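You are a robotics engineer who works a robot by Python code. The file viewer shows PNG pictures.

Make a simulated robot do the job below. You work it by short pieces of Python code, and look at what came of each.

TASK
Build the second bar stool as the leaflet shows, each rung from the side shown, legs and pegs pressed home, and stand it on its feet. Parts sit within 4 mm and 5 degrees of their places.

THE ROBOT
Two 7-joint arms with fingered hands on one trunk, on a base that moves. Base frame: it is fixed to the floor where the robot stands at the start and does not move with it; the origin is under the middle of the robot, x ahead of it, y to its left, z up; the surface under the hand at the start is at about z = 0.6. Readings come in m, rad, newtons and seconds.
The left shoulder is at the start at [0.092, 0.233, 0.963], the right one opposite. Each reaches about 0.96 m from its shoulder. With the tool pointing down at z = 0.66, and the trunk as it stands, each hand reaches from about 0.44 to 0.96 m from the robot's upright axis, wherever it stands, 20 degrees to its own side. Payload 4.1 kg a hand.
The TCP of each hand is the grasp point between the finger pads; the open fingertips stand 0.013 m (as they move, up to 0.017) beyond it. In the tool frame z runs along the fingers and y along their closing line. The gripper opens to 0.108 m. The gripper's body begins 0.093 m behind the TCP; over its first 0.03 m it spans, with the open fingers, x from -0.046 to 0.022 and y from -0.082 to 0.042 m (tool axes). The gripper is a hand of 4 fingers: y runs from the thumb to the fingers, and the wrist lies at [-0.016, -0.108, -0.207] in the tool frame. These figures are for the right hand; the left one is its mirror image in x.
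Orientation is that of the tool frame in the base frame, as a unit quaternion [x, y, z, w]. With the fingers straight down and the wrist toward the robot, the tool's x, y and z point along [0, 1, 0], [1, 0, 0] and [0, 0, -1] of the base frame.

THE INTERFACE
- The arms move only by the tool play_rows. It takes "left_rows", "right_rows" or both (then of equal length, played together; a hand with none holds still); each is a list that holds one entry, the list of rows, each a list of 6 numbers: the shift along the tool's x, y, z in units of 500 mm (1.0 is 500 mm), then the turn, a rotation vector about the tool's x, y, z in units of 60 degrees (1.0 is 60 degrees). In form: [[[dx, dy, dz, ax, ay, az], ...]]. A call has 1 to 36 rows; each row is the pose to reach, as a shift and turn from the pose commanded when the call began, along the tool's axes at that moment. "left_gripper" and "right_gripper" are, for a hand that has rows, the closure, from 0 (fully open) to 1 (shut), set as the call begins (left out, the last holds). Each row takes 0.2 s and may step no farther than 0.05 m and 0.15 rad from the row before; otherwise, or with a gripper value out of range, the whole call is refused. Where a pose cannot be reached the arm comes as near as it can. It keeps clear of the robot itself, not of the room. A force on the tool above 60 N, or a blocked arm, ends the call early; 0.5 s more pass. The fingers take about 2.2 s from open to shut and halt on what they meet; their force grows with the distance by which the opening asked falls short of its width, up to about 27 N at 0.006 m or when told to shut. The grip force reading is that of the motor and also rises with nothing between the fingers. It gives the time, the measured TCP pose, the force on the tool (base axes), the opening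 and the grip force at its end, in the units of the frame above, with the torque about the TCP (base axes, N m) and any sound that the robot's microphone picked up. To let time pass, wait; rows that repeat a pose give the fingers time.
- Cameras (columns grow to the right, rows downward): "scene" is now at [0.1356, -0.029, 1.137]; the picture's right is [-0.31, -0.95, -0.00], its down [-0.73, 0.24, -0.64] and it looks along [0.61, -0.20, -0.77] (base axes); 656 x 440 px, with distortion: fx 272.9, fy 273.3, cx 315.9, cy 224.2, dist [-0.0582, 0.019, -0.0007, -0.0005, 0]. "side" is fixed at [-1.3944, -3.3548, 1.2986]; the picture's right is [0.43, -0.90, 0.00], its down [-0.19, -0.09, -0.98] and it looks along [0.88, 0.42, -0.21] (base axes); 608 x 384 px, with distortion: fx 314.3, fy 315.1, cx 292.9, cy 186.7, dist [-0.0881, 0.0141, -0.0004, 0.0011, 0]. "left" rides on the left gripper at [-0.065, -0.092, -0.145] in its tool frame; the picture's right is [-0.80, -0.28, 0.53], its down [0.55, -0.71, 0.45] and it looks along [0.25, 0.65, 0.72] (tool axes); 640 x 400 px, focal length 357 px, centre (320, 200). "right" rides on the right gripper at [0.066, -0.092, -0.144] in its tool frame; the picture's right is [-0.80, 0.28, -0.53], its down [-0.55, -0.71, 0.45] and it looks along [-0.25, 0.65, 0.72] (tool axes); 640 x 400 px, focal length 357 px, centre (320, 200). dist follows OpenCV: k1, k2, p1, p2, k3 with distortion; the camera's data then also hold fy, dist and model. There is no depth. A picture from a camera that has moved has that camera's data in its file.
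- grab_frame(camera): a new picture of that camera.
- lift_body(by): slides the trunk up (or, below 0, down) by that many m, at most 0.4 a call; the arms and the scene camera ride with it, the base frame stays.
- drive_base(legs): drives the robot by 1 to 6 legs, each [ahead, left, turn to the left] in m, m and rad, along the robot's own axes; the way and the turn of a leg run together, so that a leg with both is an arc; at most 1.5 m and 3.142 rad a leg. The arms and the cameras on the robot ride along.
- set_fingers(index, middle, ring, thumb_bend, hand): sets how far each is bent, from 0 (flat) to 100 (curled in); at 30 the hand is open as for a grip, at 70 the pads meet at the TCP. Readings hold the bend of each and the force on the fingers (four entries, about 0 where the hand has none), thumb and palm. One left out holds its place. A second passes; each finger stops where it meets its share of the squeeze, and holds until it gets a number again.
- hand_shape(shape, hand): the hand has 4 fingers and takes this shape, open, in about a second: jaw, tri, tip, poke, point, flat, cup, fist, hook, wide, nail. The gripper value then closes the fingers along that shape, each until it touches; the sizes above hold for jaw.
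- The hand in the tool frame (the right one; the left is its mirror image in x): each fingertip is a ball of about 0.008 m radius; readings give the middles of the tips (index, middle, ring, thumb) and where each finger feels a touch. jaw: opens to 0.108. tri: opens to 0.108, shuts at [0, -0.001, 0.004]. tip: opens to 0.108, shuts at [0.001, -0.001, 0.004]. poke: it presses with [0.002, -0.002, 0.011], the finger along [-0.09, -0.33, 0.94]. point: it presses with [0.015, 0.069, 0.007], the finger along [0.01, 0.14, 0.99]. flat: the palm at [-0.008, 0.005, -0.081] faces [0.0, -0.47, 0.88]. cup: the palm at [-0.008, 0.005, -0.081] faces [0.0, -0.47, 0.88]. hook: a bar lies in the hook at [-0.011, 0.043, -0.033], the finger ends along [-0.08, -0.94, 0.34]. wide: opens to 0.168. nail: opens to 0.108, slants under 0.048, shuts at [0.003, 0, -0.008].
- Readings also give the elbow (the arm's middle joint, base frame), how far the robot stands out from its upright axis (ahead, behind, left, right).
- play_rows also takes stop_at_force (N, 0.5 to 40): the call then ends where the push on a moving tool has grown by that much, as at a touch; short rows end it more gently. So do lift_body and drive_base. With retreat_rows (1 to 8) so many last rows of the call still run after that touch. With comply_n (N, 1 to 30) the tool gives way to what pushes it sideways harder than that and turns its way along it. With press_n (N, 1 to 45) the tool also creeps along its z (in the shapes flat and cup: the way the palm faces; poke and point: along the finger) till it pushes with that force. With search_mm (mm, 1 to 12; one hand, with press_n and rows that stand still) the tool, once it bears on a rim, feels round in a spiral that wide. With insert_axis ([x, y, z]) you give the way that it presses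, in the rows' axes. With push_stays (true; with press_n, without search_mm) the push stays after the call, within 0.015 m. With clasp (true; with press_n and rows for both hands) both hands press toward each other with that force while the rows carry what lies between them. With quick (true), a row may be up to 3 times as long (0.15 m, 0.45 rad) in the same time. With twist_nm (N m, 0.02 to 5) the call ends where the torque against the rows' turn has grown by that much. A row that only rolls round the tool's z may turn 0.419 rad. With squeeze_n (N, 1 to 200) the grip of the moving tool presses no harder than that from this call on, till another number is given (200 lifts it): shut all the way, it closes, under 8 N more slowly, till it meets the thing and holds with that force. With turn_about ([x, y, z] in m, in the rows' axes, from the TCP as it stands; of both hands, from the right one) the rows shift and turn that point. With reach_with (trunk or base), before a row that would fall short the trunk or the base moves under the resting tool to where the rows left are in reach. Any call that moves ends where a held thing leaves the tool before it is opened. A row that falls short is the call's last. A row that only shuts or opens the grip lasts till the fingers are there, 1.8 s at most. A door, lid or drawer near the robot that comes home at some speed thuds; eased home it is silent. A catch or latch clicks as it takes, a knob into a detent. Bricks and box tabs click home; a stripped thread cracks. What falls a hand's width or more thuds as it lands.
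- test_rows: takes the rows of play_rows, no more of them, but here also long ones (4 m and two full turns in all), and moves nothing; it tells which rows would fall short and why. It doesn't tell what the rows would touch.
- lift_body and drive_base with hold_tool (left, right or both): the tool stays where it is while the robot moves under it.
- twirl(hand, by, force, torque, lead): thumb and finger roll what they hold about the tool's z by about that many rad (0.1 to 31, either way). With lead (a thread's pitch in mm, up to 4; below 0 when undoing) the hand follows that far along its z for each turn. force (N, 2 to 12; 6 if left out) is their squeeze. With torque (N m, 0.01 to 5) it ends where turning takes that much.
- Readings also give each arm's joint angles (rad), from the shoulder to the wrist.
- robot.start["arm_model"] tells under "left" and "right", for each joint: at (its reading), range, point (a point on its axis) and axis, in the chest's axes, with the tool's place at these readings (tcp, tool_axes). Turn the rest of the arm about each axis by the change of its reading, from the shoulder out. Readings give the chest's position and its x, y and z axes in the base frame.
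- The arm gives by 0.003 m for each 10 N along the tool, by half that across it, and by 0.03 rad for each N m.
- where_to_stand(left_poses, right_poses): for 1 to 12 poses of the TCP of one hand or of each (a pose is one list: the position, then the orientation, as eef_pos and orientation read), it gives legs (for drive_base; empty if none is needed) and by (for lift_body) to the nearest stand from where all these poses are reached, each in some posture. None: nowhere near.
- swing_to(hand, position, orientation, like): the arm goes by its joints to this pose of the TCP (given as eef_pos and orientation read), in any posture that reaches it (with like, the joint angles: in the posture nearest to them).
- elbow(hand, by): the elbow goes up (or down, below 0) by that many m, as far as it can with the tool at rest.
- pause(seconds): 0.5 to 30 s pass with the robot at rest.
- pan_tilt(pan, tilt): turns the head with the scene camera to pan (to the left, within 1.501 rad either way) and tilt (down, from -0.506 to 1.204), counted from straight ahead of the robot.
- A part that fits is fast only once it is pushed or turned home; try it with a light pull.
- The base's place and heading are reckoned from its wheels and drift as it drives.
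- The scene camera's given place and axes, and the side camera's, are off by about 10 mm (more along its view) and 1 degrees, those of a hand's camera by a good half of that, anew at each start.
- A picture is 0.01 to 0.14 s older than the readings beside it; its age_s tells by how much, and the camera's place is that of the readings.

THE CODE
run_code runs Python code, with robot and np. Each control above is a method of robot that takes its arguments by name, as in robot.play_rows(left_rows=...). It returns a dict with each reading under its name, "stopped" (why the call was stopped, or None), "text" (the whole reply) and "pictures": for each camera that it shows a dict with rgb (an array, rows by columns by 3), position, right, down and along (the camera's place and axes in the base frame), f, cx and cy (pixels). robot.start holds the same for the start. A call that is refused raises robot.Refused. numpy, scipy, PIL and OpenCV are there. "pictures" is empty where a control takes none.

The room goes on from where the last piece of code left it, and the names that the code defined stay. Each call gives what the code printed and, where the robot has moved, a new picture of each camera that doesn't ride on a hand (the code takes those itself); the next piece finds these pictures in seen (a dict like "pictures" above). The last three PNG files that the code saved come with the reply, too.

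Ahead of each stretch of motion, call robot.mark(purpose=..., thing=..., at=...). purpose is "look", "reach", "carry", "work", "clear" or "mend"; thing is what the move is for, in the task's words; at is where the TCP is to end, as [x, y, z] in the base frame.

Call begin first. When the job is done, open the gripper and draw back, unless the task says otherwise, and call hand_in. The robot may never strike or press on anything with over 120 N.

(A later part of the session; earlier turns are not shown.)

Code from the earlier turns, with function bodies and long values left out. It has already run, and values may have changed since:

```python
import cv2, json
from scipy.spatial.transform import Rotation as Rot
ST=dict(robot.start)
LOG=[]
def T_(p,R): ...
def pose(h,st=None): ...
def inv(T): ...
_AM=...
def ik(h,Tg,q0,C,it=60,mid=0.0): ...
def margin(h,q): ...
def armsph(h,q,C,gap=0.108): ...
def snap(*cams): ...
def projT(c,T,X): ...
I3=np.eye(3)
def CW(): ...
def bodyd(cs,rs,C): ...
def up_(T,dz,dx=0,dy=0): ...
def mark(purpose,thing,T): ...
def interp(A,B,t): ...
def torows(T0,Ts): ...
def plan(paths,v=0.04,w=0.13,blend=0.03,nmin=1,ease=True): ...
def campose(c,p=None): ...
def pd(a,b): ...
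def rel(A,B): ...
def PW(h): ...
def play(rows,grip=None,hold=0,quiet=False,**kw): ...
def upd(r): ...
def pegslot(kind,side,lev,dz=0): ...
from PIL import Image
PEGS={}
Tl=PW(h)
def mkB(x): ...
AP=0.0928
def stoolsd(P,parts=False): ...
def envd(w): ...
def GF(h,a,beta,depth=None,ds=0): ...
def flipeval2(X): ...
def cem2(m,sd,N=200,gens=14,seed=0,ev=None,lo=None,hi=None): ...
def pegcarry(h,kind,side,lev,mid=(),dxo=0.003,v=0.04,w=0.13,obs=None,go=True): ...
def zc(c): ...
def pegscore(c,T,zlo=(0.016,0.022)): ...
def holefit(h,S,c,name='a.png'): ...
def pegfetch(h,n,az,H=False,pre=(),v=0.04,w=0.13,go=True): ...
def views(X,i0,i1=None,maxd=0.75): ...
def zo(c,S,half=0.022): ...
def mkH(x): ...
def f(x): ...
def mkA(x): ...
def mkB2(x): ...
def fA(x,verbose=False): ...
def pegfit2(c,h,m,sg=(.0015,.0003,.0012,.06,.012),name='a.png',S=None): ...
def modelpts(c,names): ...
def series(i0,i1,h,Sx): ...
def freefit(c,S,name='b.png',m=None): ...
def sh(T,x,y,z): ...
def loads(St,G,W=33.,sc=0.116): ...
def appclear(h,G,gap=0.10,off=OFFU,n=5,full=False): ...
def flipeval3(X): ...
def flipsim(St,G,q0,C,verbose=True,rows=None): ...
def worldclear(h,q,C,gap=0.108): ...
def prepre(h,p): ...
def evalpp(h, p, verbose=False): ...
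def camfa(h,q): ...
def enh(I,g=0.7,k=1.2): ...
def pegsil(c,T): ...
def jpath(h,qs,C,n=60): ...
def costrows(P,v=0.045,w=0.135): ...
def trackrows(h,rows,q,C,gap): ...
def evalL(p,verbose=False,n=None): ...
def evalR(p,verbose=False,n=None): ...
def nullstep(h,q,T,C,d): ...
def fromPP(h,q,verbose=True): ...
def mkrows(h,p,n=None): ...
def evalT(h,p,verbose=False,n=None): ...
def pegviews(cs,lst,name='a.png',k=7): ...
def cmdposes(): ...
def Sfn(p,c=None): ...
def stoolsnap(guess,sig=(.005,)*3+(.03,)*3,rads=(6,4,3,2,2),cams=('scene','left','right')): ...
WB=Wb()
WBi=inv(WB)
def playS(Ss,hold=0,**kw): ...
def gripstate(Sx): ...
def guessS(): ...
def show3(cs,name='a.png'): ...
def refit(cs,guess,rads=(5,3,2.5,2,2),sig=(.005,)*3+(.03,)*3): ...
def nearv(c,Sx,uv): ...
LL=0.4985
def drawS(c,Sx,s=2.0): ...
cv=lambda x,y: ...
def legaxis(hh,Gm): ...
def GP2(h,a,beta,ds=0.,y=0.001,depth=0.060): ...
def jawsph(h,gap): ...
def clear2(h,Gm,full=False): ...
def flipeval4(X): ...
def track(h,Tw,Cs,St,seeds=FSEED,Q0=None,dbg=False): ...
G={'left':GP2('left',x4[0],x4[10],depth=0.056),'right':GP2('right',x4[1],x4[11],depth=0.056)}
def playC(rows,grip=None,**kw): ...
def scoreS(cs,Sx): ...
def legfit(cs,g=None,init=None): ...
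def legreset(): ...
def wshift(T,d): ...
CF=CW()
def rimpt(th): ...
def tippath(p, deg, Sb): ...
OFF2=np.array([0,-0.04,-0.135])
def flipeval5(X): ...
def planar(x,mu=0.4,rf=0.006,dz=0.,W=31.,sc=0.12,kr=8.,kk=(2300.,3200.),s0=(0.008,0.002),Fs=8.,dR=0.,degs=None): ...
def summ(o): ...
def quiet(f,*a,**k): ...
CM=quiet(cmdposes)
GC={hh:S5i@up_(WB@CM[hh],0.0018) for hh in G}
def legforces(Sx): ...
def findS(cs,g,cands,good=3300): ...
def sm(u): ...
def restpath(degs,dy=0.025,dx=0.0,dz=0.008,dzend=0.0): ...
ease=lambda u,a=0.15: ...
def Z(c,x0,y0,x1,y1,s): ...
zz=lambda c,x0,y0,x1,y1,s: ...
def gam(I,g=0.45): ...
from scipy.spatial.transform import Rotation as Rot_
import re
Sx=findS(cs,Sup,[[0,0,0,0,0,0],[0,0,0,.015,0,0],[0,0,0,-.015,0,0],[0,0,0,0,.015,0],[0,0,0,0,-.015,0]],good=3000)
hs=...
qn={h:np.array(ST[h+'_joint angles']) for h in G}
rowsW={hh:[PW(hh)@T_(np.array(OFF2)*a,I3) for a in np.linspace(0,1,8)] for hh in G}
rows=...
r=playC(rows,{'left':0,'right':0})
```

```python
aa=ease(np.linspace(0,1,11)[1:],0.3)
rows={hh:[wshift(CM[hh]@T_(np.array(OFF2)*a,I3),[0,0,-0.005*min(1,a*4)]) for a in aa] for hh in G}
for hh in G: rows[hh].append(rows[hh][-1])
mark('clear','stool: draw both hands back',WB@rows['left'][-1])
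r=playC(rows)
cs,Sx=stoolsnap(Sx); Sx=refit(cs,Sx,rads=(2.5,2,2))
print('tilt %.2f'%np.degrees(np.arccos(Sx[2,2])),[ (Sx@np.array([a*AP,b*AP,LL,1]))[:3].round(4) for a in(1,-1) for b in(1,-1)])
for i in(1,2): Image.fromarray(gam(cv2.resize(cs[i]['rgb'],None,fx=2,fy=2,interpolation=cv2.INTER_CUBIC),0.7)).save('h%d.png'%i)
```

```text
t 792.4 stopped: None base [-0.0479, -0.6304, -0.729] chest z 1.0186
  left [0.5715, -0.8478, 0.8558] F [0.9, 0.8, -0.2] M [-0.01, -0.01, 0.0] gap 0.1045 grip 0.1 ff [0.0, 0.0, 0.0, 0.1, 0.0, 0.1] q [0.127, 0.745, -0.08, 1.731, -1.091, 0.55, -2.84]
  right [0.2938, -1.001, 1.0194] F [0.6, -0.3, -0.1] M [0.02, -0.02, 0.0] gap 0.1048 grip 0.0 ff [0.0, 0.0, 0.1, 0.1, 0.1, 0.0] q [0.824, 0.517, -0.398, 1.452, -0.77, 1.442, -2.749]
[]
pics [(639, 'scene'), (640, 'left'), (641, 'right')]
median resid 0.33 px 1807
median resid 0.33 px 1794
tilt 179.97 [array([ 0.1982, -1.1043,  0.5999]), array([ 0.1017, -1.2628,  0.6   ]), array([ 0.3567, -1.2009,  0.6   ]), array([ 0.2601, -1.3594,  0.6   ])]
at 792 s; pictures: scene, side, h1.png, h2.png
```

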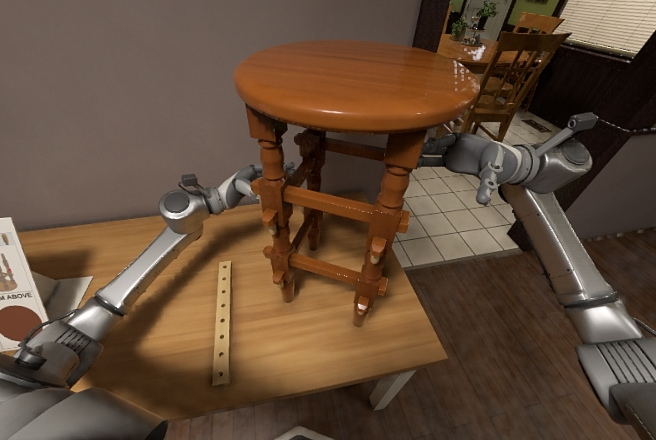

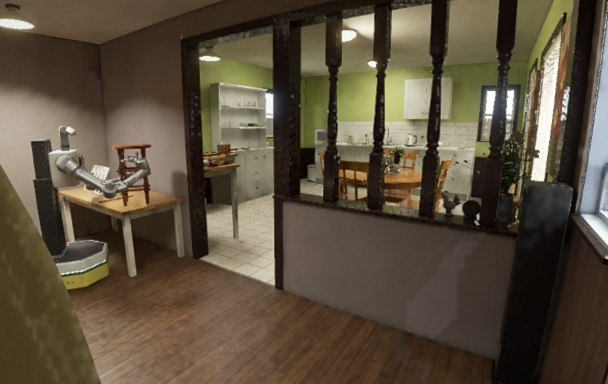

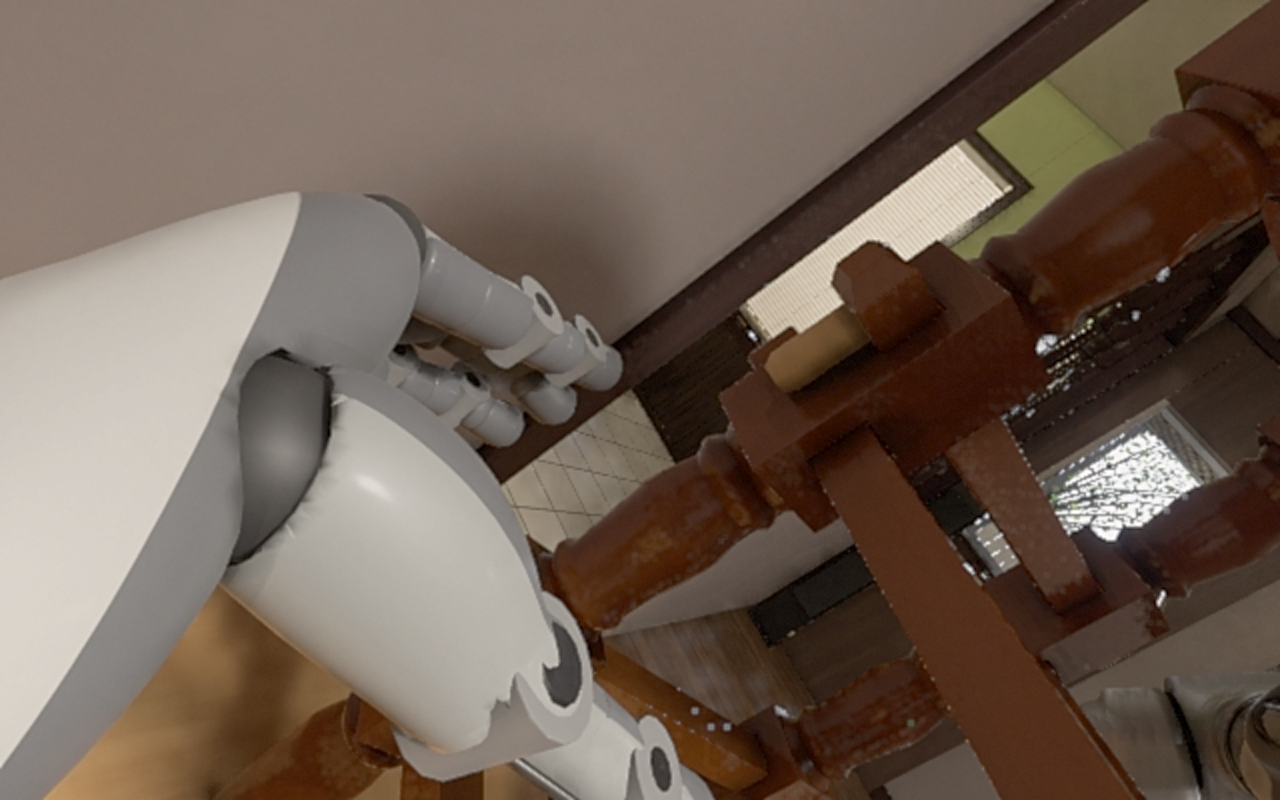

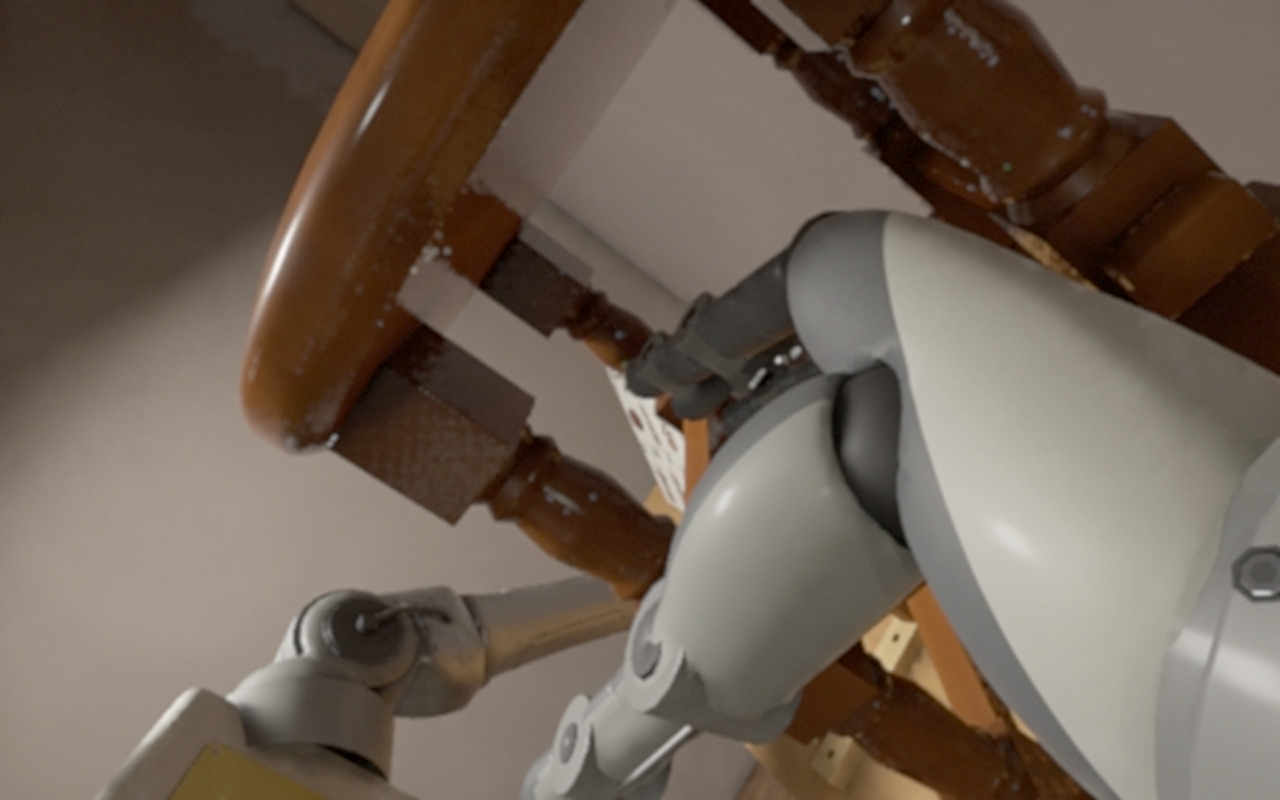

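```python
out=legfit(cs,Sx); legreset(); Sx=refit(cs,Sx,rads=(2.5,2,2))
for n in PEGS:
    X=pegslot(*PEGS[n]); print(n,X[:3,3].round(3),X[:3,2].round(2),'in stool',(inv(Sx)@X)[:3,3].round(4))
Image.fromarray(gam(zz(cs[0],235,100,425,340,5),0.65)).save('a.png')
sd_=seen['side']['rgb']; Image.fromarray(gam(cv2.resize(sd_[130:220,100:170],None,fx=10,fy=10,interpolation=cv2.INTER_CUBIC),0.7)).save('b.png')
```

```text
median resid 0.28 px 1114
   L+1+1 dz -0.0 ± 1.7 tilt [-0. -0.]
   L+1-1 dz -0.6 ± 1.7 tilt [-0.  -0.1]
   L-1+1 dz 0.5 ± 1.7 tilt [0.1 0. ]
   L-1-1 dz -0.3 ± 1.7 tilt [0.  0.1]
median resid 0.34 px 1798
PL-0 [ 0.371 -1.177  0.937] [-0. -0. -1.] in stool [-0.0928  0.1208  0.161 ]
PH-0 [ 0.078 -1.248  0.901] [-0. -0. -1.] in stool [ 0.1208 -0.0928  0.1971]
PL+0 [ 0.213 -1.08   0.937] [-0. -0. -1.] in stool [0.0928 0.1208 0.161 ]
PH+0 [ 0.174 -1.09   0.901] [-0. -0. -1.] in stool [0.1208 0.0928 0.1971]
PL-1 [ 0.371 -1.177  0.763] [-0. -0. -1.] in stool [-0.0928  0.1208  0.3358]
PL+1 [ 0.213 -1.08   0.763] [-0. -0. -1.] in stool [0.0928 0.1208 0.3358]
PH+1 [ 0.174 -1.09   0.727] [-0. -0. -1.] in stool [0.1208 0.0928 0.3718]
PH-1 [ 0.078 -1.248  0.727] [-0. -0. -1.] in stool [ 0.1208 -0.0928  0.3718]
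at 792 s; pictures: a.png, b.png
```

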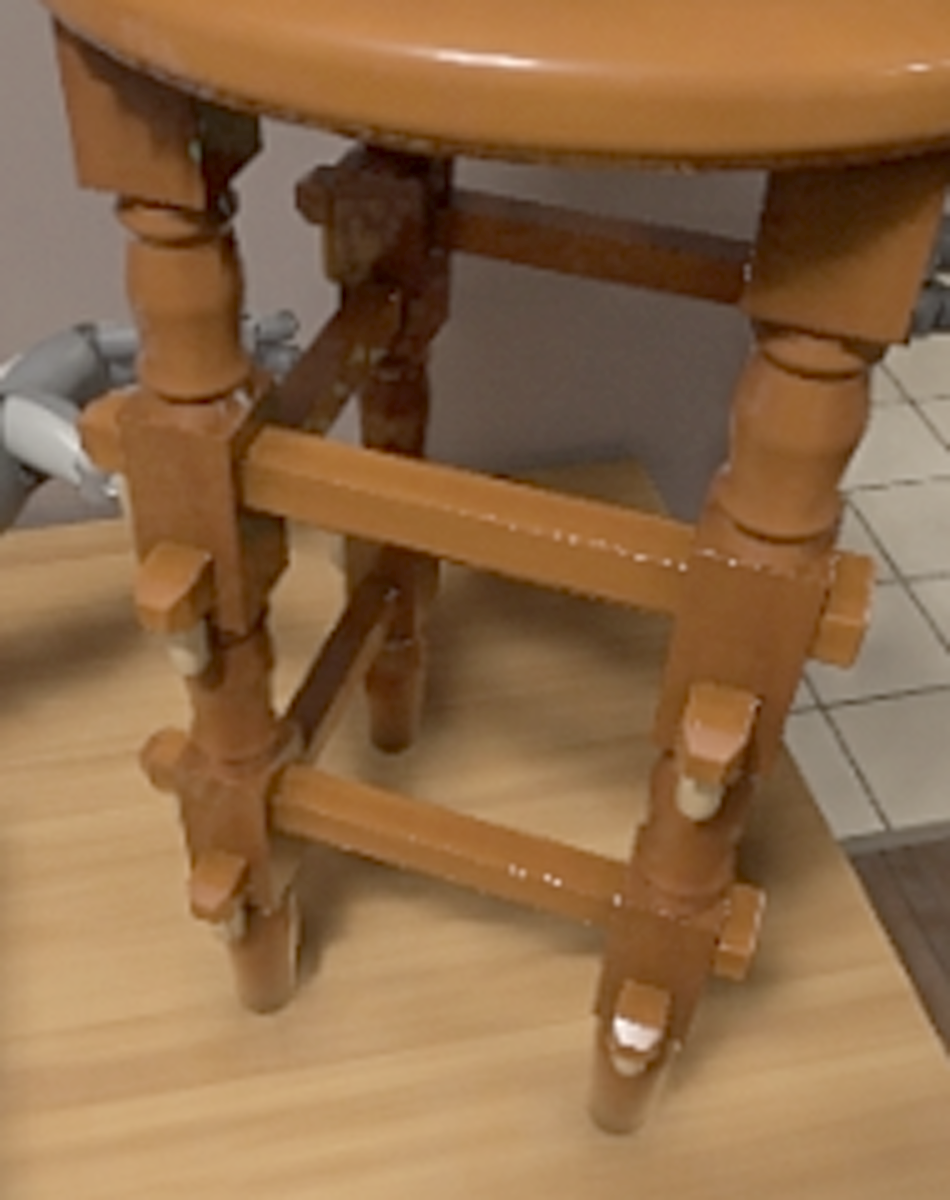

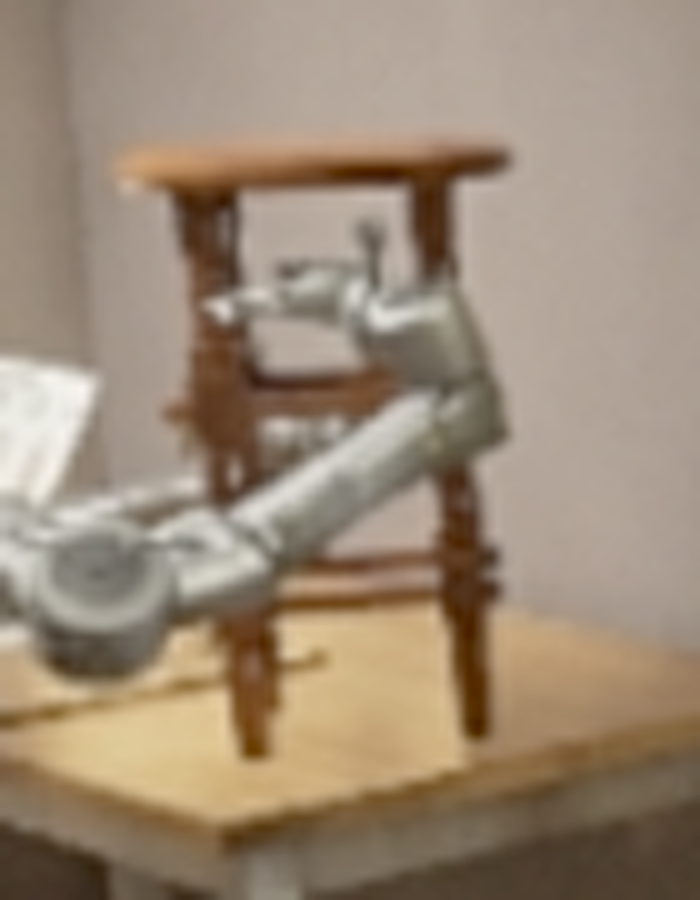

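```python
def lg(i,h):
    x=LOG[i]; t=x.get('text','')
    extra=[l for l in t.split('\n') if any(w in l for w in('press','sank','sink','search','touch,','felt','went'))]
    print(i,x.get('time'),h,x.get(h+'_eef_pos'),x.get(h+'_ft_force'),'stop',x.get('stopped'),x.get('heard'),[e[:200] for e in extra])
for i in range(17,21): lg(i,'left'); lg(i,'right')
print()
for i in range(23,27): lg(i,'right')
print()
for i in range(44,48): lg(i,'left')
print()
for i in range(49,53): lg(i,'left'); lg(i,'right')
print()
for i in range(112,117): lg(i,'left'); lg(i,'right')
print()
for i in range(290,293): lg(i,'left'); lg(i,'right')
```

```text
17 46.7 left [0.6945, -0.7623, 0.8764] [-0.7, -1.3, -3.8] stop None None []
17 46.7 right [0.6067, -1.0285, 0.8851] [-0.1, -0.6, -3.5] stop None None []
18 48.4 left [0.6985, -0.7659, 0.8397] [0.5, 0.3, -2.4] stop None None []
18 48.4 right [0.6066, -1.0286, 0.8851] [-0.4, -0.6, -3.0] stop None None []
19 51.1 left [0.6972, -0.7642, 0.8133] [0.8, -1.0, -2.4] stop stopped in row 9 (left hand): the force on the tool changed by as much as was asked; the commanded pose now lies on the row's line, as far along as the tool got snap []
19 51.1 right [0.6067, -1.0287, 0.8849] [-0.6, -0.7, -3.5] stop stopped in row 9 (left hand): the force on the tool changed by as much as was asked; the commanded pose now lies on the row's line, as far along as the tool got snap []
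20 52.5 left [0.6973, -0.7641, 0.8136] [1.8, -1.3, -5.0] stop stopped in row 4 (left hand): the force on the tool changed by as much as was asked; the commanded pose now lies on the row's line, as far along as the tool got None []
20 52.5 right [0.6067, -1.0288, 0.885] [-1.0, -0.1, -3.5] stop stopped in row 4 (left hand): the force on the tool changed by as much as was asked; the commanded pose now lies on the row's line, as far along as the tool got None []

23 58.0 right [0.6699, -0.9474, 0.8386] [0.2, 0.1, -3.1] stop None None []
24 60.3 right [0.6693, -0.9475, 0.8155] [0.3, 0.8, 4.9] stop None None []
25 61.8 right [0.6693, -0.9463, 0.815] [2.0, 0.3, 11.8] stop None snap []
26 63.1 right [0.6694, -0.9474, 0.8168] [1.2, 5.4, -8.2] stop None None []

44 114.1 left [0.5143, -0.7455, 0.8391] [-0.1, -0.4, -2.2] stop None None []
45 116.2 left [0.5151, -0.7464, 0.8181] [0.6, -0.3, -3.6] stop None None []
46 117.8 left [0.5156, -0.7458, 0.815] [3.6, -0.9, 1.2] stop stopped in row 6 (left hand): the force on the tool changed by as much as was asked; the commanded pose now lies on the row's line, as far along as the tool got snap []
47 119.1 left [0.5154, -0.7459, 0.8153] [3.6, 0.2, -4.6] stop None None []

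49 124.0 left [0.4579, -0.648, 0.8853] [-0.1, 0.0, 0.5] stop None None []
49 124.0 right [0.4835, -0.9289, 0.8452] [-0.1, -0.4, -3.8] stop None None []
50 126.1 left [0.4579, -0.6479, 0.8854] [-0.3, -0.1, 0.1] stop None None []
50 126.1 right [0.4849, -0.9302, 0.8208] [0.0, 0.8, -3.4] stop None None []
51 127.7 left [0.4576, -0.6476, 0.8856] [0.2, 0.5, 0.3] stop stopped in row 5 (right hand): the force on the tool changed by as much as was asked; the commanded pose now lies on the row's line, as far along as the tool got snap []
51 127.7 right [0.4839, -0.93, 0.8171] [-1.3, 1.8, 2.0] stop stopped in row 5 (right hand): the force on the tool changed by as much as was asked; the commanded pose now lies on the row's line, as far along as the tool got snap []
52 129.0 left [0.458, -0.6477, 0.8854] [0.3, 0.1, -0.1] stop None None []
52 129.0 right [0.4839, -0.93, 0.8167] [1.0, 2.4, -6.6] stop None None []

112 332.8 left [0.3815, -0.697, 0.8339] [-0.8, 0.5, -0.1] stop None None []
112 332.8 right [0.2543, -0.7891, 0.7696] [1.1, 1.2, -0.2] stop None None []
113 334.7 left [0.3827, -0.699, 0.8248] [-0.7, 0.5, -1.3] stop stopped in row 7 (left hand): the force on the tool changed by as much as was asked; the commanded pose now lies on the row's line, as far along as the tool got None []
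113 334.7 right [0.2544, -0.7891, 0.7696] [-0.4, -0.2, -0.7] stop stopped in row 7 (left hand): the force on the tool changed by as much as was asked; the commanded pose now lies on the row's line, as far along as the tool got None []
114 336.6 left [0.3833, -0.7002, 0.8173] [-1.2, 1.5, 7.8] stop None None []
114 336.6 right [0.2542, -0.7892, 0.7696] [-0.5, -0.2, -0.4] stop None None []
115 337.9 left [0.3831, -0.6991, 0.8144] [-1.0, 1.9, 15.6] stop None snap []
115 337.9 right [0.2542, -0.7909, 0.7696] [0.6, 0.5, -0.2] stop None snap []
116 338.8 left [0.3836, -0.7003, 0.8166] [-2.7, 1.8, -2.5] stop None None []
116 338.8 right [0.2549, -0.7895, 0.7691] [-0.6, -0.5, 0.0] stop None None []

290 758.8 left [0.3442, -0.7875, 0.878] [-7.6, -2.6, 0.4] stop None None []
290 758.8 right [0.556, -0.9706, 0.7062] [8.5, 4.3, -0.7] stop None None []
291 760.6 left [0.3475, -0.7863, 0.8973] [-2.7, -1.0, -10.0] stop None pop []
291 760.6 right [0.5543, -0.9741, 0.7247] [-0.5, 0.5, -16.6] stop None pop []
292 763.4 left [0.3462, -0.7875, 0.8742] [-1.8, -2.4, 7.3] stop None snap []
292 763.4 right [0.556, -0.9721, 0.7013] [1.9, -0.5, 8.2] stop None snap []
at 792 s; pictures: none, as the robot has not moved
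```

```python
nP=np.array([0,-0.47,0.88]); nP/=np.linalg.norm(nP); fP=np.array([0,nP[2],-nP[1]])
PALM=T_([-0.008,0.005,-0.081],np.stack([[1,0,0],fP,nP],1))
SF=Sx.copy(); SFi=inv(SF); ZS=(SF@np.array([0,0,-0.0316,1]))[2]; print('seat top',ZS)
CN=CW() if callable(CW) else CW
print(CN.round(3))
def palmT(xy,h,yaw,pitch=0.0):
    f=np.array([np.cos(yaw),np.sin(yaw),0]); n=np.array([0,0,-1.]); f,n=f*np.cos(pitch)+n*np.sin(pitch),n*np.cos(pitch)-f*np.sin(pitch)
    return T_([xy[0],xy[1],ZS+h],np.stack([np.cross(f,n),f,n],1))@inv(PALM)
sxy=lambda a,b:(SF@np.array([a,b,0,1]))[:2]
q0={h:np.array(ST[h+'_joint angles']) for h in G}
Pn=PW('right')@PALM; print('now f',Pn[:3,1].round(2),'n',Pn[:3,2].round(2),'palm',Pn[:3,3].round(3))
for name,pts in(('near/far',[(AP*.85,0),(-AP*.85,0)]),('right/left',[(0,-AP*.85),(0,AP*.85)])):
  for yaw in(10,25,40,55,70):
    q=q0['right'].copy(); s=''
    for p in pts:
        Tg=palmT(sxy(*p),0,np.radians(yaw)); Ta=PW('right') if p==pts[0] else Tl
        for u_ in np.linspace(0,1,12)[1:]: q,a,b=ik('right',interp(Ta,Tg,u_),q,CN,30)
        Tl=Tg; c_,r_=armsph('right',q,CN); n0=len(c_)-20
        ds=(stoolsd(c_[n0:]@SFi[:3,:3].T+SFi[:3,3])-r_[n0:]).min(); dc=pd((c_[14:16],r_[14:16]),(c_[23:32],r_[23:32])).min()
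        s+=' | m %.2f e %.3f arm-stool %.3f body %.3f cam %.3f q %s'%(margin('right',q),max(a,b),ds,bodyd(c_,r_,CN).min(),dc,q.round(1))
    print(name,yaw,s)
```

```text
seat top 1.1300481165611913
[[ 0.87   0.493  0.004 -0.306]
 [-0.493  0.87  -0.001 -1.051]
 [-0.004 -0.001  1.     1.019]
 [ 0.     0.     0.     1.   ]]
now f [0.48 0.87 0.04] n [-0.87  0.48 -0.  ] palm [ 0.153 -1.403  1.009]
near/far 10  | m 0.47 e 0.000 arm-stool -0.010 body 0.135 cam 0.049 q [ 1.6  0.6 -0.8  2.  -2.2  1.4 -2.1] | m 0.54 e 0.000 arm-stool -0.011 body 0.171 cam 0.055 q [ 1.6  0.6 -0.9  1.6 -2.1  1.1 -2.5]
near/far 25  | m 0.52 e 0.000 arm-stool -0.011 body 0.145 cam 0.055 q [ 1.5  0.6 -0.7  2.  -2.1  1.2 -2.4] | m 0.10 e 0.000 arm-stool -0.011 body 0.173 cam 0.058 q [ 1.5  0.6 -0.7  1.5 -1.9  1.  -2.9]
near/far 40  | m 0.20 e 0.000 arm-stool -0.011 body 0.165 cam 0.058 q [ 1.4  0.6 -0.6  1.9 -1.8  1.1 -2.8] | m 0.04 e 0.427 arm-stool 0.020 body 0.196 cam 0.058 q [ 1.7  1.  -1.4  1.5 -1.3  0.4 -3. ]
near/far 55  | m 0.03 e 0.347 arm-stool 0.002 body 0.204 cam 0.058 q [ 1.4  0.9 -0.8  1.8 -1.5  0.7 -3. ] | m 0.03 e 0.910 arm-stool 0.151 body 0.232 cam 0.058 q [ 1.3  1.2 -1.1  1.6 -1.3  0.4 -3. ]
near/far 70  | m 0.06 e 0.000 arm-stool -0.011 body 0.151 cam 0.029 q [ 2.3  0.8 -1.8  1.8 -2.8 -0.5 -1.4] | m 0.03 e 0.000 arm-stool -0.011 body 0.132 cam 0.030 q [ 2.1  0.6 -1.9  1.2 -2.8 -0.9 -1.4]
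right/left 10  | m 0.56 e 0.000 arm-stool -0.009 body 0.192 cam 0.054 q [ 1.4  0.8 -0.7  2.  -2.1  1.2 -2.4] | m 0.56 e 0.000 arm-stool -0.011 body 0.150 cam 0.053 q [ 1.6  0.4 -0.8  1.7 -2.3  1.3 -2.3]
right/left 25  | m 0.24 e 0.000 arm-stool -0.007 body 0.193 cam 0.058 q [ 1.3  0.7 -0.6  1.9 -1.9  1.1 -2.8] | m 0.38 e 0.000 arm-stool -0.016 body 0.155 cam 0.057 q [ 1.5  0.4 -0.7  1.6 -2.1  1.1 -2.6]
right/left 40  | m 0.04 e 0.210 arm-stool 0.021 body 0.201 cam 0.058 q [ 1.2  0.8 -0.5  1.8 -1.7  1.  -3. ] | m 0.04 e 0.004 arm-stool -0.011 body 0.160 cam 0.058 q [ 1.7  0.6 -1.1  1.5 -1.6  0.7 -3. ]
right/left 55  | m 0.03 e 0.724 arm-stool 0.106 body 0.211 cam 0.058 q [ 0.9  0.9 -0.4  1.7 -1.5  1.  -3. ] | m 0.03 e 0.534 arm-stool -0.020 body 0.186 cam 0.058 q [ 1.3  0.7 -0.6  1.6 -1.7  0.8 -3. ]
right/left 70  | m 0.08 e 0.000 arm-stool -0.004 body 0.159 cam 0.033 q [ 2.3  0.9 -2.   1.6 -2.8 -0.8 -1.5] | m 0.12 e 0.000 arm-stool -0.011 body 0.122 cam 0.030 q [ 2.3  0.5 -1.9  1.3 -2.7 -0.7 -1.4]
at 792 s; pictures: none, as the robot has not moved
```

```python
print(_AM['right']['rng'].round(2).tolist())
KN=np.array([-0.010,0.008,-0.014])   # knuckle face of the fist in the tool frame
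def fistT(xy,h,yaw,pitch):
    T=palmT(xy,0,yaw,pitch); T[:3,3]=np.r_[xy,ZS+h]-T[:3,:3]@KN; return T
for name,pts in(('near/far',[(AP*.85,0),(-AP*.85,0)]),('right/left',[(0,-AP*.85),(0,AP*.85)])):
 for pit in(0,14,28):
  for yaw in(-10,10,25):
    q=q0['right'].copy(); s=''
    for p in pts:
        Tg=fistT(sxy(*p),0,np.radians(yaw),np.radians(pit)); Ta=PW('right') if p==pts[0] else Tl
        for u_ in np.linspace(0,1,14)[1:]: q,a,b=ik('right',interp(Ta,Tg,u_),q,CN,30)
        Tl=Tg; c_,r_=armsph('right',q,CN); n0=len(c_)-20
        ds=(stoolsd(c_[n0:]@SFi[:3,:3].T+SFi[:3,3])-r_[n0:]).min(); dc=pd((c_[14:16],r_[14:16]),(c_[23:32],r_[23:32])).min()
        s+=' | m %.2f e %.3f st %.3f body %.3f cam %.3f %s'%(margin('right',q),max(a,b),ds,bodyd(c_,r_,CN).min(),dc,q.round(1))
    print(name,pit,yaw,s)
```

```text
[[-1.15, 2.97], [-0.4, 2.57], [-2.57, 2.57], [0.03, 2.51], [-2.86, 2.86], [-2.01, 2.01], [-3.0, 3.0]]
near/far 0 -10  | m 0.32 e 0.000 st 0.061 body 0.075 cam 0.040 [ 2.   0.6 -0.9  2.  -2.1  1.7 -1.7] | m 0.64 e 0.000 st 0.047 body 0.153 cam 0.048 [ 1.8  0.6 -1.   1.7 -2.2  1.4 -2. ]
near/far 0 10  | m 0.47 e 0.000 st 0.056 body 0.107 cam 0.049 [ 1.8  0.7 -0.8  2.  -2.1  1.4 -2.1] | m 0.54 e 0.000 st 0.047 body 0.171 cam 0.055 [ 1.6  0.7 -0.8  1.6 -2.   1.1 -2.5]
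near/far 0 25  | m 0.52 e 0.000 st 0.052 body 0.123 cam 0.055 [ 1.6  0.7 -0.6  2.  -1.9  1.2 -2.4] | m 0.11 e 0.000 st 0.047 body 0.176 cam 0.058 [ 1.5  0.6 -0.7  1.5 -1.8  1.1 -2.9]
near/far 14 -10  | m 0.36 e 0.000 st 0.082 body 0.108 cam 0.043 [ 2.   0.6 -0.9  1.8 -1.9  1.7 -1.8] | m 0.58 e 0.000 st 0.079 body 0.145 cam 0.052 [ 1.9  0.6 -1.   1.4 -2.   1.4 -2.2]
near/far 14 10  | m 0.53 e 0.000 st 0.080 body 0.124 cam 0.051 [ 1.8  0.7 -0.8  1.8 -1.8  1.5 -2.2] | m 0.38 e 0.000 st 0.079 body 0.158 cam 0.057 [ 1.7  0.6 -0.8  1.4 -1.8  1.3 -2.6]
near/far 14 25  | m 0.50 e 0.000 st 0.079 body 0.136 cam 0.056 [ 1.7  0.7 -0.7  1.8 -1.7  1.4 -2.5] | m 0.04 e 0.000 st 0.079 body 0.163 cam 0.058 [ 1.7  0.6 -0.9  1.3 -1.6  1.2 -3. ]
near/far 28 -10  | m 0.32 e 0.000 st 0.103 body 0.135 cam 0.047 [ 2.   0.6 -1.   1.6 -1.7  1.7 -2. ] | m 0.47 e 0.000 st 0.103 body 0.135 cam 0.054 [ 1.9  0.5 -1.   1.2 -1.8  1.5 -2.4]
near/far 28 10  | m 0.42 e 0.000 st 0.103 body 0.145 cam 0.054 [ 1.9  0.6 -0.8  1.6 -1.6  1.6 -2.3] | m 0.24 e 0.000 st 0.099 body 0.143 cam 0.058 [ 1.8  0.5 -0.9  1.2 -1.7  1.5 -2.8]
near/far 28 25  | m 0.40 e 0.000 st 0.103 body 0.151 cam 0.057 [ 1.8  0.6 -0.8  1.6 -1.6  1.5 -2.6] | m 0.05 e 0.180 st 0.092 body 0.154 cam 0.058 [ 1.9  0.7 -1.2  1.2 -1.3  1.3 -3. ]
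right/left 0 -10  | m 0.45 e 0.000 st 0.050 body 0.151 cam 0.047 [ 1.8  0.8 -0.8  2.  -2.1  1.6 -2. ] | m 0.43 e 0.000 st 0.047 body 0.128 cam 0.045 [ 1.9  0.4 -0.9  1.7 -2.3  1.6 -1.9]
right/left 0 10  | m 0.55 e 0.000 st 0.056 body 0.183 cam 0.054 [ 1.5  0.9 -0.6  2.  -2.   1.3 -2.4] | m 0.68 e 0.000 st 0.047 body 0.148 cam 0.052 [ 1.7  0.5 -0.8  1.7 -2.2  1.3 -2.2]
right/left 0 25  | m 0.25 e 0.000 st 0.060 body 0.198 cam 0.058 [ 1.4  0.8 -0.5  1.9 -1.8  1.2 -2.8] | m 0.40 e 0.000 st 0.040 body 0.158 cam 0.057 [ 1.6  0.5 -0.7  1.7 -2.   1.2 -2.6]
right/left 14 -10  | m 0.42 e 0.000 st 0.079 body 0.168 cam 0.049 [ 1.8  0.8 -0.9  1.8 -1.9  1.6 -2.1] | m 0.44 e 0.000 st 0.079 body 0.123 cam 0.048 [ 2.   0.4 -1.   1.5 -2.   1.6 -2. ]
right/left 14 10  | m 0.52 e 0.000 st 0.080 body 0.182 cam 0.056 [ 1.6  0.8 -0.7  1.8 -1.8  1.4 -2.5] | m 0.61 e 0.000 st 0.070 body 0.137 cam 0.055 [ 1.8  0.5 -0.8  1.5 -1.9  1.4 -2.4]
right/left 14 25  | m 0.19 e 0.000 st 0.081 body 0.187 cam 0.058 [ 1.5  0.8 -0.6  1.7 -1.7  1.4 -2.8] | m 0.29 e 0.000 st 0.054 body 0.146 cam 0.057 [ 1.7  0.5 -0.7  1.5 -1.8  1.3 -2.7]
right/left 28 -10  | m 0.34 e 0.000 st 0.103 body 0.160 cam 0.052 [ 1.8  0.7 -0.9  1.6 -1.7  1.7 -2.2] | m 0.39 e 0.000 st 0.086 body 0.116 cam 0.051 [ 2.   0.4 -1.   1.2 -1.8  1.6 -2.2]
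right/left 28 10  | m 0.42 e 0.000 st 0.103 body 0.169 cam 0.057 [ 1.7  0.7 -0.8  1.6 -1.6  1.6 -2.6] | m 0.47 e 0.000 st 0.070 body 0.125 cam 0.056 [ 1.9  0.4 -0.9  1.2 -1.7  1.5 -2.5]
right/left 28 25  | m 0.13 e 0.000 st 0.103 body 0.173 cam 0.058 [ 1.7  0.7 -0.7  1.5 -1.6  1.6 -2.9] | m 0.17 e 0.000 st 0.057 body 0.130 cam 0.058 [ 1.8  0.4 -0.8  1.2 -1.7  1.5 -2.8]
at 792 s; pictures: none, as the robot has not moved
```

```python
from matplotlib.path import Path as MPath
```

```text
Traceback (most recent call last):
  File "code479", line 1, in <module>
    from matplotlib.path import Path as MPath
ModuleNotFoundError: No module named 'matplotlib'
at 792 s; pictures: none, as the robot has not moved
```

```python
maskL=np.zeros((400,640),np.uint8); cv2.fillPoly(maskL,[np.array([(0,138),(150,95),(195,97),(213,115),(300,155),(313,185),(265,225),(275,300),(340,355),(360,400),(0,400)])],1)
free=np.pad(1-maskL,1); distL=cv2.distanceTransform(free,cv2.DIST_L2,5)[1:-1,1:-1]
cL=cs[1]; CAMT=inv(PW('left'))@campose(cL)
tgt=np.array([pegslot(*PEGS[n])[:3,3]+[0,0,-0.015] for n in('PL-0','PL-1','PL+0','PL+1')])
def vis(T):
    Tc=T@CAMT; X=(tgt-Tc[:3,3])@Tc[:3,:3]
    if X[:,2].min()<0.05: return -1
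    uv=projT(cL,Tc,tgt)
    if (uv<0).any() or (uv[:,0]>639).any() or (uv[:,1]>399).any(): return -1
    return distL[uv[:,1].astype(int),uv[:,0].astype(int)].min()
T0l=PW('left'); rng_=np.random.default_rng(0); cand=[]
for it in range(40000):
    d=rng_.uniform([-0.15,0.03,-0.12],[0.05,0.33,0.1]); rv=rng_.normal(0,0.3,3)
    T=T_(T0l[:3,3]+d,Rot_.from_rotvec(rv).as_matrix()@T0l[:3,:3]); v=vis(T)
    if v>30: cand.append((np.linalg.norm(d)+0.2*np.linalg.norm(rv),v,d,rv,T))
cand.sort(key=lambda c:c[0]); print(len(cand)); good=[]
for cst,v,d,rv,T in cand[:250]:
    q=q0['left'].copy(); ok=True; mm=[]
    for u_ in np.linspace(0,1,6)[1:]:
        q,a,b=ik('left',interp(T0l,T,u_),q,CN,30); c_,r_=armsph('left',q,CN)
        mm.append((margin('left',q),max(a,b),(stoolsd(c_@SFi[:3,:3].T+SFi[:3,3])-r_).min(),(envd(c_)-r_).min(),bodyd(c_,r_,CN).min()))
    mm=np.array(mm)
    if mm[:,0].min()>0.14 and mm[:,1].max()<0.002 and mm[:,2].min()>0.03 and mm[:,3].min()>0.05 and mm[-1,2]>0.09:
        good.append((T,q)); print('%.3f vis %d'%(cst,v),d.round(3),np.degrees(rv).round(0),'margin %.2f stool %.3f..%.3f env %.3f body %.3f'%(mm[-1,0],mm[:,2].min(),mm[-1,2],mm[:,3].min(),mm[:,4].min()),q.round(2))
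        if len(good)>=8: break
```

```text
2085
Traceback (most recent call last):
  File "code480", line 20, in <module>
    q,a,b=ik('left',interp(T0l,T,u_),q,CN,30); c_,r_=armsph('left',q,CN)
                    ~~~~~~^^^^^^^^^^
  File "code17", line 8, in interp
    return T_(A[:3,3]+(B[:3,3]-A[:3,3])*t,A[:3,:3]@rv(Rot.from_matrix(A[:3,:3].T@B[:3,:3]).as_rotvec()*t))
                                                   ~~^^^^^^^^^^^^^^^^^^^^^^^^^^^^^^^^^^^^^^^^^^^^^^^^^^^^
TypeError: 'numpy.ndarray' object is not callable
at 792 s; pictures: none, as the robot has not moved
```

```python
def rv(v): return Rot.from_rotvec(v).as_matrix()
import dis,types
mine=set('Z L A u r g k res out im base seg rows ease sm free vis tgt cand good hs aa zz gam ax z piv tg us dz s t q a b p pts name yaw pit ds dc v d mm ok lg f c i n X D it cst T Tl Ta Tg q0 qn CN SF ZS KN St QQ degs Dl Mv Rr cL Gm Gc hw com P x'.split())
def gl(co):
    s=set(i.argval for i in dis.get_instructions(co) if i.opname=='LOAD_GLOBAL')
    for c in co.co_consts:
        if isinstance(c,types.CodeType): s|=gl(c)
    return s
for nm_,fn_ in list(globals().items()):
    if isinstance(fn_,types.FunctionType) and fn_.__globals__ is globals():
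        x_=gl(fn_.__code__)&mine
        if x_: print(nm_,x_,end='; ')
print()
good=[]
for cst,v_,d_,rv_,T in cand[:250]:
    q=q0['left'].copy(); mm=[]
    for u_ in np.linspace(0,1,6)[1:]:
        q,a,b=ik('left',interp(T0l,T,u_),q,CN,30); c_,r_=armsph('left',q,CN)
        mm.append((margin('left',q),max(a,b),(stoolsd(c_@SFi[:3,:3].T+SFi[:3,3])-r_).min(),(envd(c_)-r_).min(),bodyd(c_,r_,CN).min()))
    mm=np.array(mm)
    if mm[:,0].min()>0.12 and mm[:,1].max()<0.002 and mm[:,2].min()>0.03 and mm[:,3].min()>0.05 and mm[-1,2]>0.09:
        good.append((T,q)); print('%.3f vis %d'%(cst,v_),d_.round(3),np.degrees(rv_).round(0),'margin %.2f stool %.3f..%.3f env %.3f body %.3f'%(mm[-1,0],mm[:,2].min(),mm[-1,2],mm[:,3].min(),mm[:,4].min()),q.round(2))
        if len(good)>=8: break
```

```text
refree {'free'}; release_back {'free'}; mkH {'P'}; rchain {'hs'}; release_back2 {'free'}; fromPP {'St'}; restpath {'sm'}; palmT {'ZS'}; sxy {'SF'}; fistT {'KN', 'ZS'}; vis {'tgt', 'cL'}; 
0.272 vis 37 [-0.131  0.153 -0.042] [15.  6.  9.] margin 0.34 stool 0.033..0.090 env 0.093 body 0.216 [-0.57  1.    0.2   2.16 -1.17  0.41 -2.67]
0.275 vis 38 [-0.113  0.18  -0.06 ] [ 7. 12.  7.] margin 0.17 stool 0.042..0.118 env 0.082 body 0.210 [-0.52  0.81  0.23  2.   -0.99  0.62 -2.84]
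0.283 vis 33 [-0.116  0.157 -0.038] [20.  7. 12.] margin 0.35 stool 0.037..0.104 env 0.099 body 0.220 [-0.61  1.17  0.21  2.16 -1.24  0.3  -2.49]
0.284 vis 32 [-0.125  0.162 -0.03 ] [21. -2.  4.] margin 0.23 stool 0.039..0.101 env 0.098 body 0.218 [-0.55  1.05  0.28  2.13 -1.16  0.53 -2.77]
0.294 vis 32 [-0.08   0.166 -0.035] [  9.  19. -23.] margin 0.15 stool 0.047..0.095 env 0.053 body 0.211 [-0.13  0.99  0.04  1.63 -0.76  1.17 -2.85]
0.295 vis 32 [-0.128  0.158 -0.014] [26. -2.  4.] margin 0.34 stool 0.037..0.102 env 0.099 body 0.222 [-0.59  1.19  0.32  2.17 -1.21  0.48 -2.63]
0.295 vis 33 [-0.11   0.203 -0.056] [10. 10.  8.] margin 0.15 stool 0.044..0.140 env 0.086 body 0.212 [-0.56  0.85  0.29  2.   -0.98  0.64 -2.85]
0.297 vis 40 [-0.102  0.211 -0.014] [17.  3.  4.] margin 0.17 stool 0.047..0.155 env 0.084 body 0.218 [-0.56  0.98  0.39  2.01 -0.99  0.7  -2.84]
at 792 s; pictures: none, as the robot has not moved
```

```python
TLe=T_(T0l[:3,3]+[-0.108,0.20,-0.035],rv(np.radians([19,7,10]))@T0l[:3,:3]); print('vis',vis(TLe))
TLm=interp(T0l,TLe,0.45); TLm[:3,3]+=[0.015,0.015,0]
yawF,pitF=np.radians(5),np.radians(20)
PA,PB=sxy(0,-0.65*AP),sxy(0,0.65*AP); print(PA,PB)
T0r=PW('right'); TA_=fistT(PA,0.018,yawF,pitF)
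W1=T0r@T_([0.0,-0.025,-0.05],I3); W1[2,3]+=0.005
W2=interp(T0r,TA_,0.45); W2[:3,3]=[0.095,-1.445,1.125]
W3=interp(T0r,TA_,0.8); W3[:3,3]=[0.13,-1.385,1.185]
W4=up_(TA_,0.025,-0.012,-0.018)
rows=plan({'right':[W1,W2,W3,W4,TA_],'left':[TLm,TLe]},v=0.035,w=0.12,blend=0.035)
print(len(rows['right']))
def chk(rows,gaps={'left':0.108,'right':0.02}):
    for h in rows:
        q=np.array(ST[h+'_joint angles']); mm=[]
        for T in rows[h]:
            q1,a,b=ik(h,T,q,CN,30); dq=np.abs(q1-q).max(); q=q1; c_,r_=armsph(h,q,CN,gaps[h])
            mm.append((margin(h,q),max(a,b),dq,(stoolsd(c_@SFi[:3,:3].T+SFi[:3,3])-r_).min(),(envd(c_)-r_).min(),bodyd(c_,r_,CN).min()))
        mm=np.array(mm); print(h,'margin %.2f err %.4f dq %.2f env %.3f body %.3f'%(mm[:,0].min(),mm[:,1].max(),mm[:,2].max(),mm[:,4].min(),mm[:,5].min()),q.round(2)); print('   stool',mm[:,3].round(3))
chk(rows)
r=robot.test_rows(**{h+'_rows':[torows(PW(h),rows[h])] for h in rows}); print(r['text'][:400])
```

```text
vis 29.0
[ 0.1978 -1.2832] [ 0.2606 -1.1801]
18
right margin 0.18 err 0.0003 dq 0.10 env 0.233 body 0.161 [ 1.77  0.73 -0.77  1.64 -1.75  1.54 -2.43]
   stool [ 0.045  0.052  0.041  0.034  0.036  0.042  0.05   0.053  0.047  0.037  0.032  0.035  0.035  0.031  0.023  0.011 -0.003 -0.012]
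left margin 0.17 err 0.0003 dq 0.05 env 0.082 body 0.203 [-0.63  1.02  0.34  2.08 -1.1   0.53 -2.68]
   stool [0.042 0.051 0.052 0.053 0.056 0.061 0.067 0.074 0.078 0.083 0.089 0.095 0.103 0.112 0.122 0.132 0.139 0.143]
every row is in reach
left fingertips at the last pose, as now bent (base frame): [[0.564, -0.655, 0.818], [0.563, -0.649, 0.8], [0.565, -0.639, 0.785], [0.45, -0.608, 0.824]]
right fingertips at the last pose, as now bent (base frame): [[0.45, -0.955, 1.138], [0.451, -0.973, 1.139], [0.449, -0.991, 1.144], [0.331, -0.955, 1.124]]
at 792 s; pictures: scene, side
```

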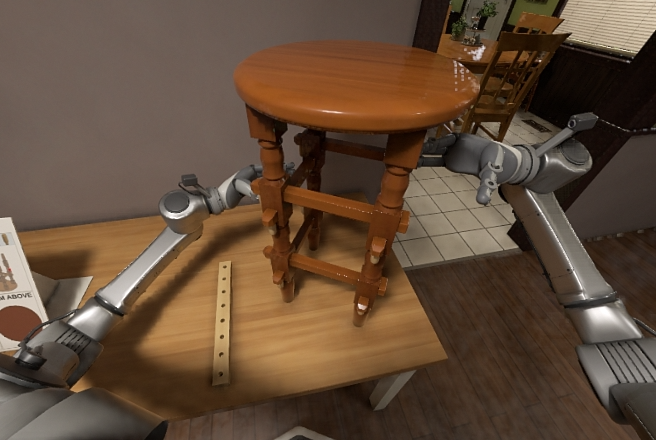

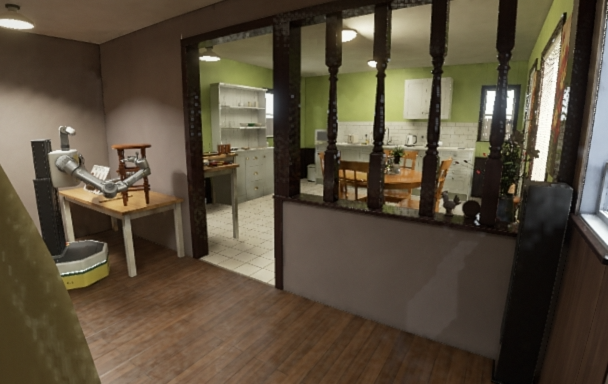

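```python
mark('mend','stool: press the seat home on its legs after the pop',TA_)
r=upd(robot.hand_shape(shape='fist',hand='right')); print(r.get('stopped'),ST['right_bend'],ST['right_fingertips'])
tips=np.array(ST['right_fingertips']); dn=TA_[:3,:3].T@np.array([0,0,-1.]); print('tips below KN (mm)',((tips-KN)@dn*1000+8).round(1))
if ((tips-KN)@dn+0.008).max()<0.012 and not r.get('stopped'):
    r=play(rows)
    cs=snap('scene','left','right')
    for i in(1,2): Image.fromarray(gam(cv2.resize(cs[i]['rgb'],None,fx=2,fy=2,interpolation=cv2.INTER_CUBIC),0.7)).save('h%d.png'%i)
```

```text
None [73.0, 96.0, 99.0, 100.0] [[0.0096, 0.0181, -0.0171], [-0.0116, -0.0088, -0.0559], [-0.0276, -0.0109, -0.0652], [0.0098, 0.0245, -0.0291]]
tips below KN (mm) [  3.5 -31.1 -40.   -9.3]
t 798.1 stopped: None base [-0.0479, -0.6305, -0.729] chest z 1.0167
  right [0.3928, -0.9548, 1.1362] F [0.2, 0.3, -0.1] M [-0.01, 0.01, 0.0] gap 0.0 grip 0.1 ff [0.0, 0.0, 0.0, 0.0, 0.0, 0.0] q [1.78, 0.733, -0.778, 1.63, -1.738, 1.538, -2.435]
  left [0.5106, -0.6279, 0.8205] F [0.0, 0.3, 0.3] M [-0.01, -0.02, -0.03] gap 0.1045 grip 0.0 ff [0.1, 0.0, 0.1, 0.0, 0.0, 0.1] q [-0.627, 1.019, 0.36, 2.08, -1.101, 0.553, -2.679]
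  err right [-1.5  0.2 -3.1 -0.4  0.3 -3. ]
  err left [-1.9 -1.  -0.5 -2.9 -1.7  3.5]
[]
pics [(642, 'scene'), (643, 'left'), (644, 'right')]
at 798 s; pictures: scene, side, h1.png, h2.png
```

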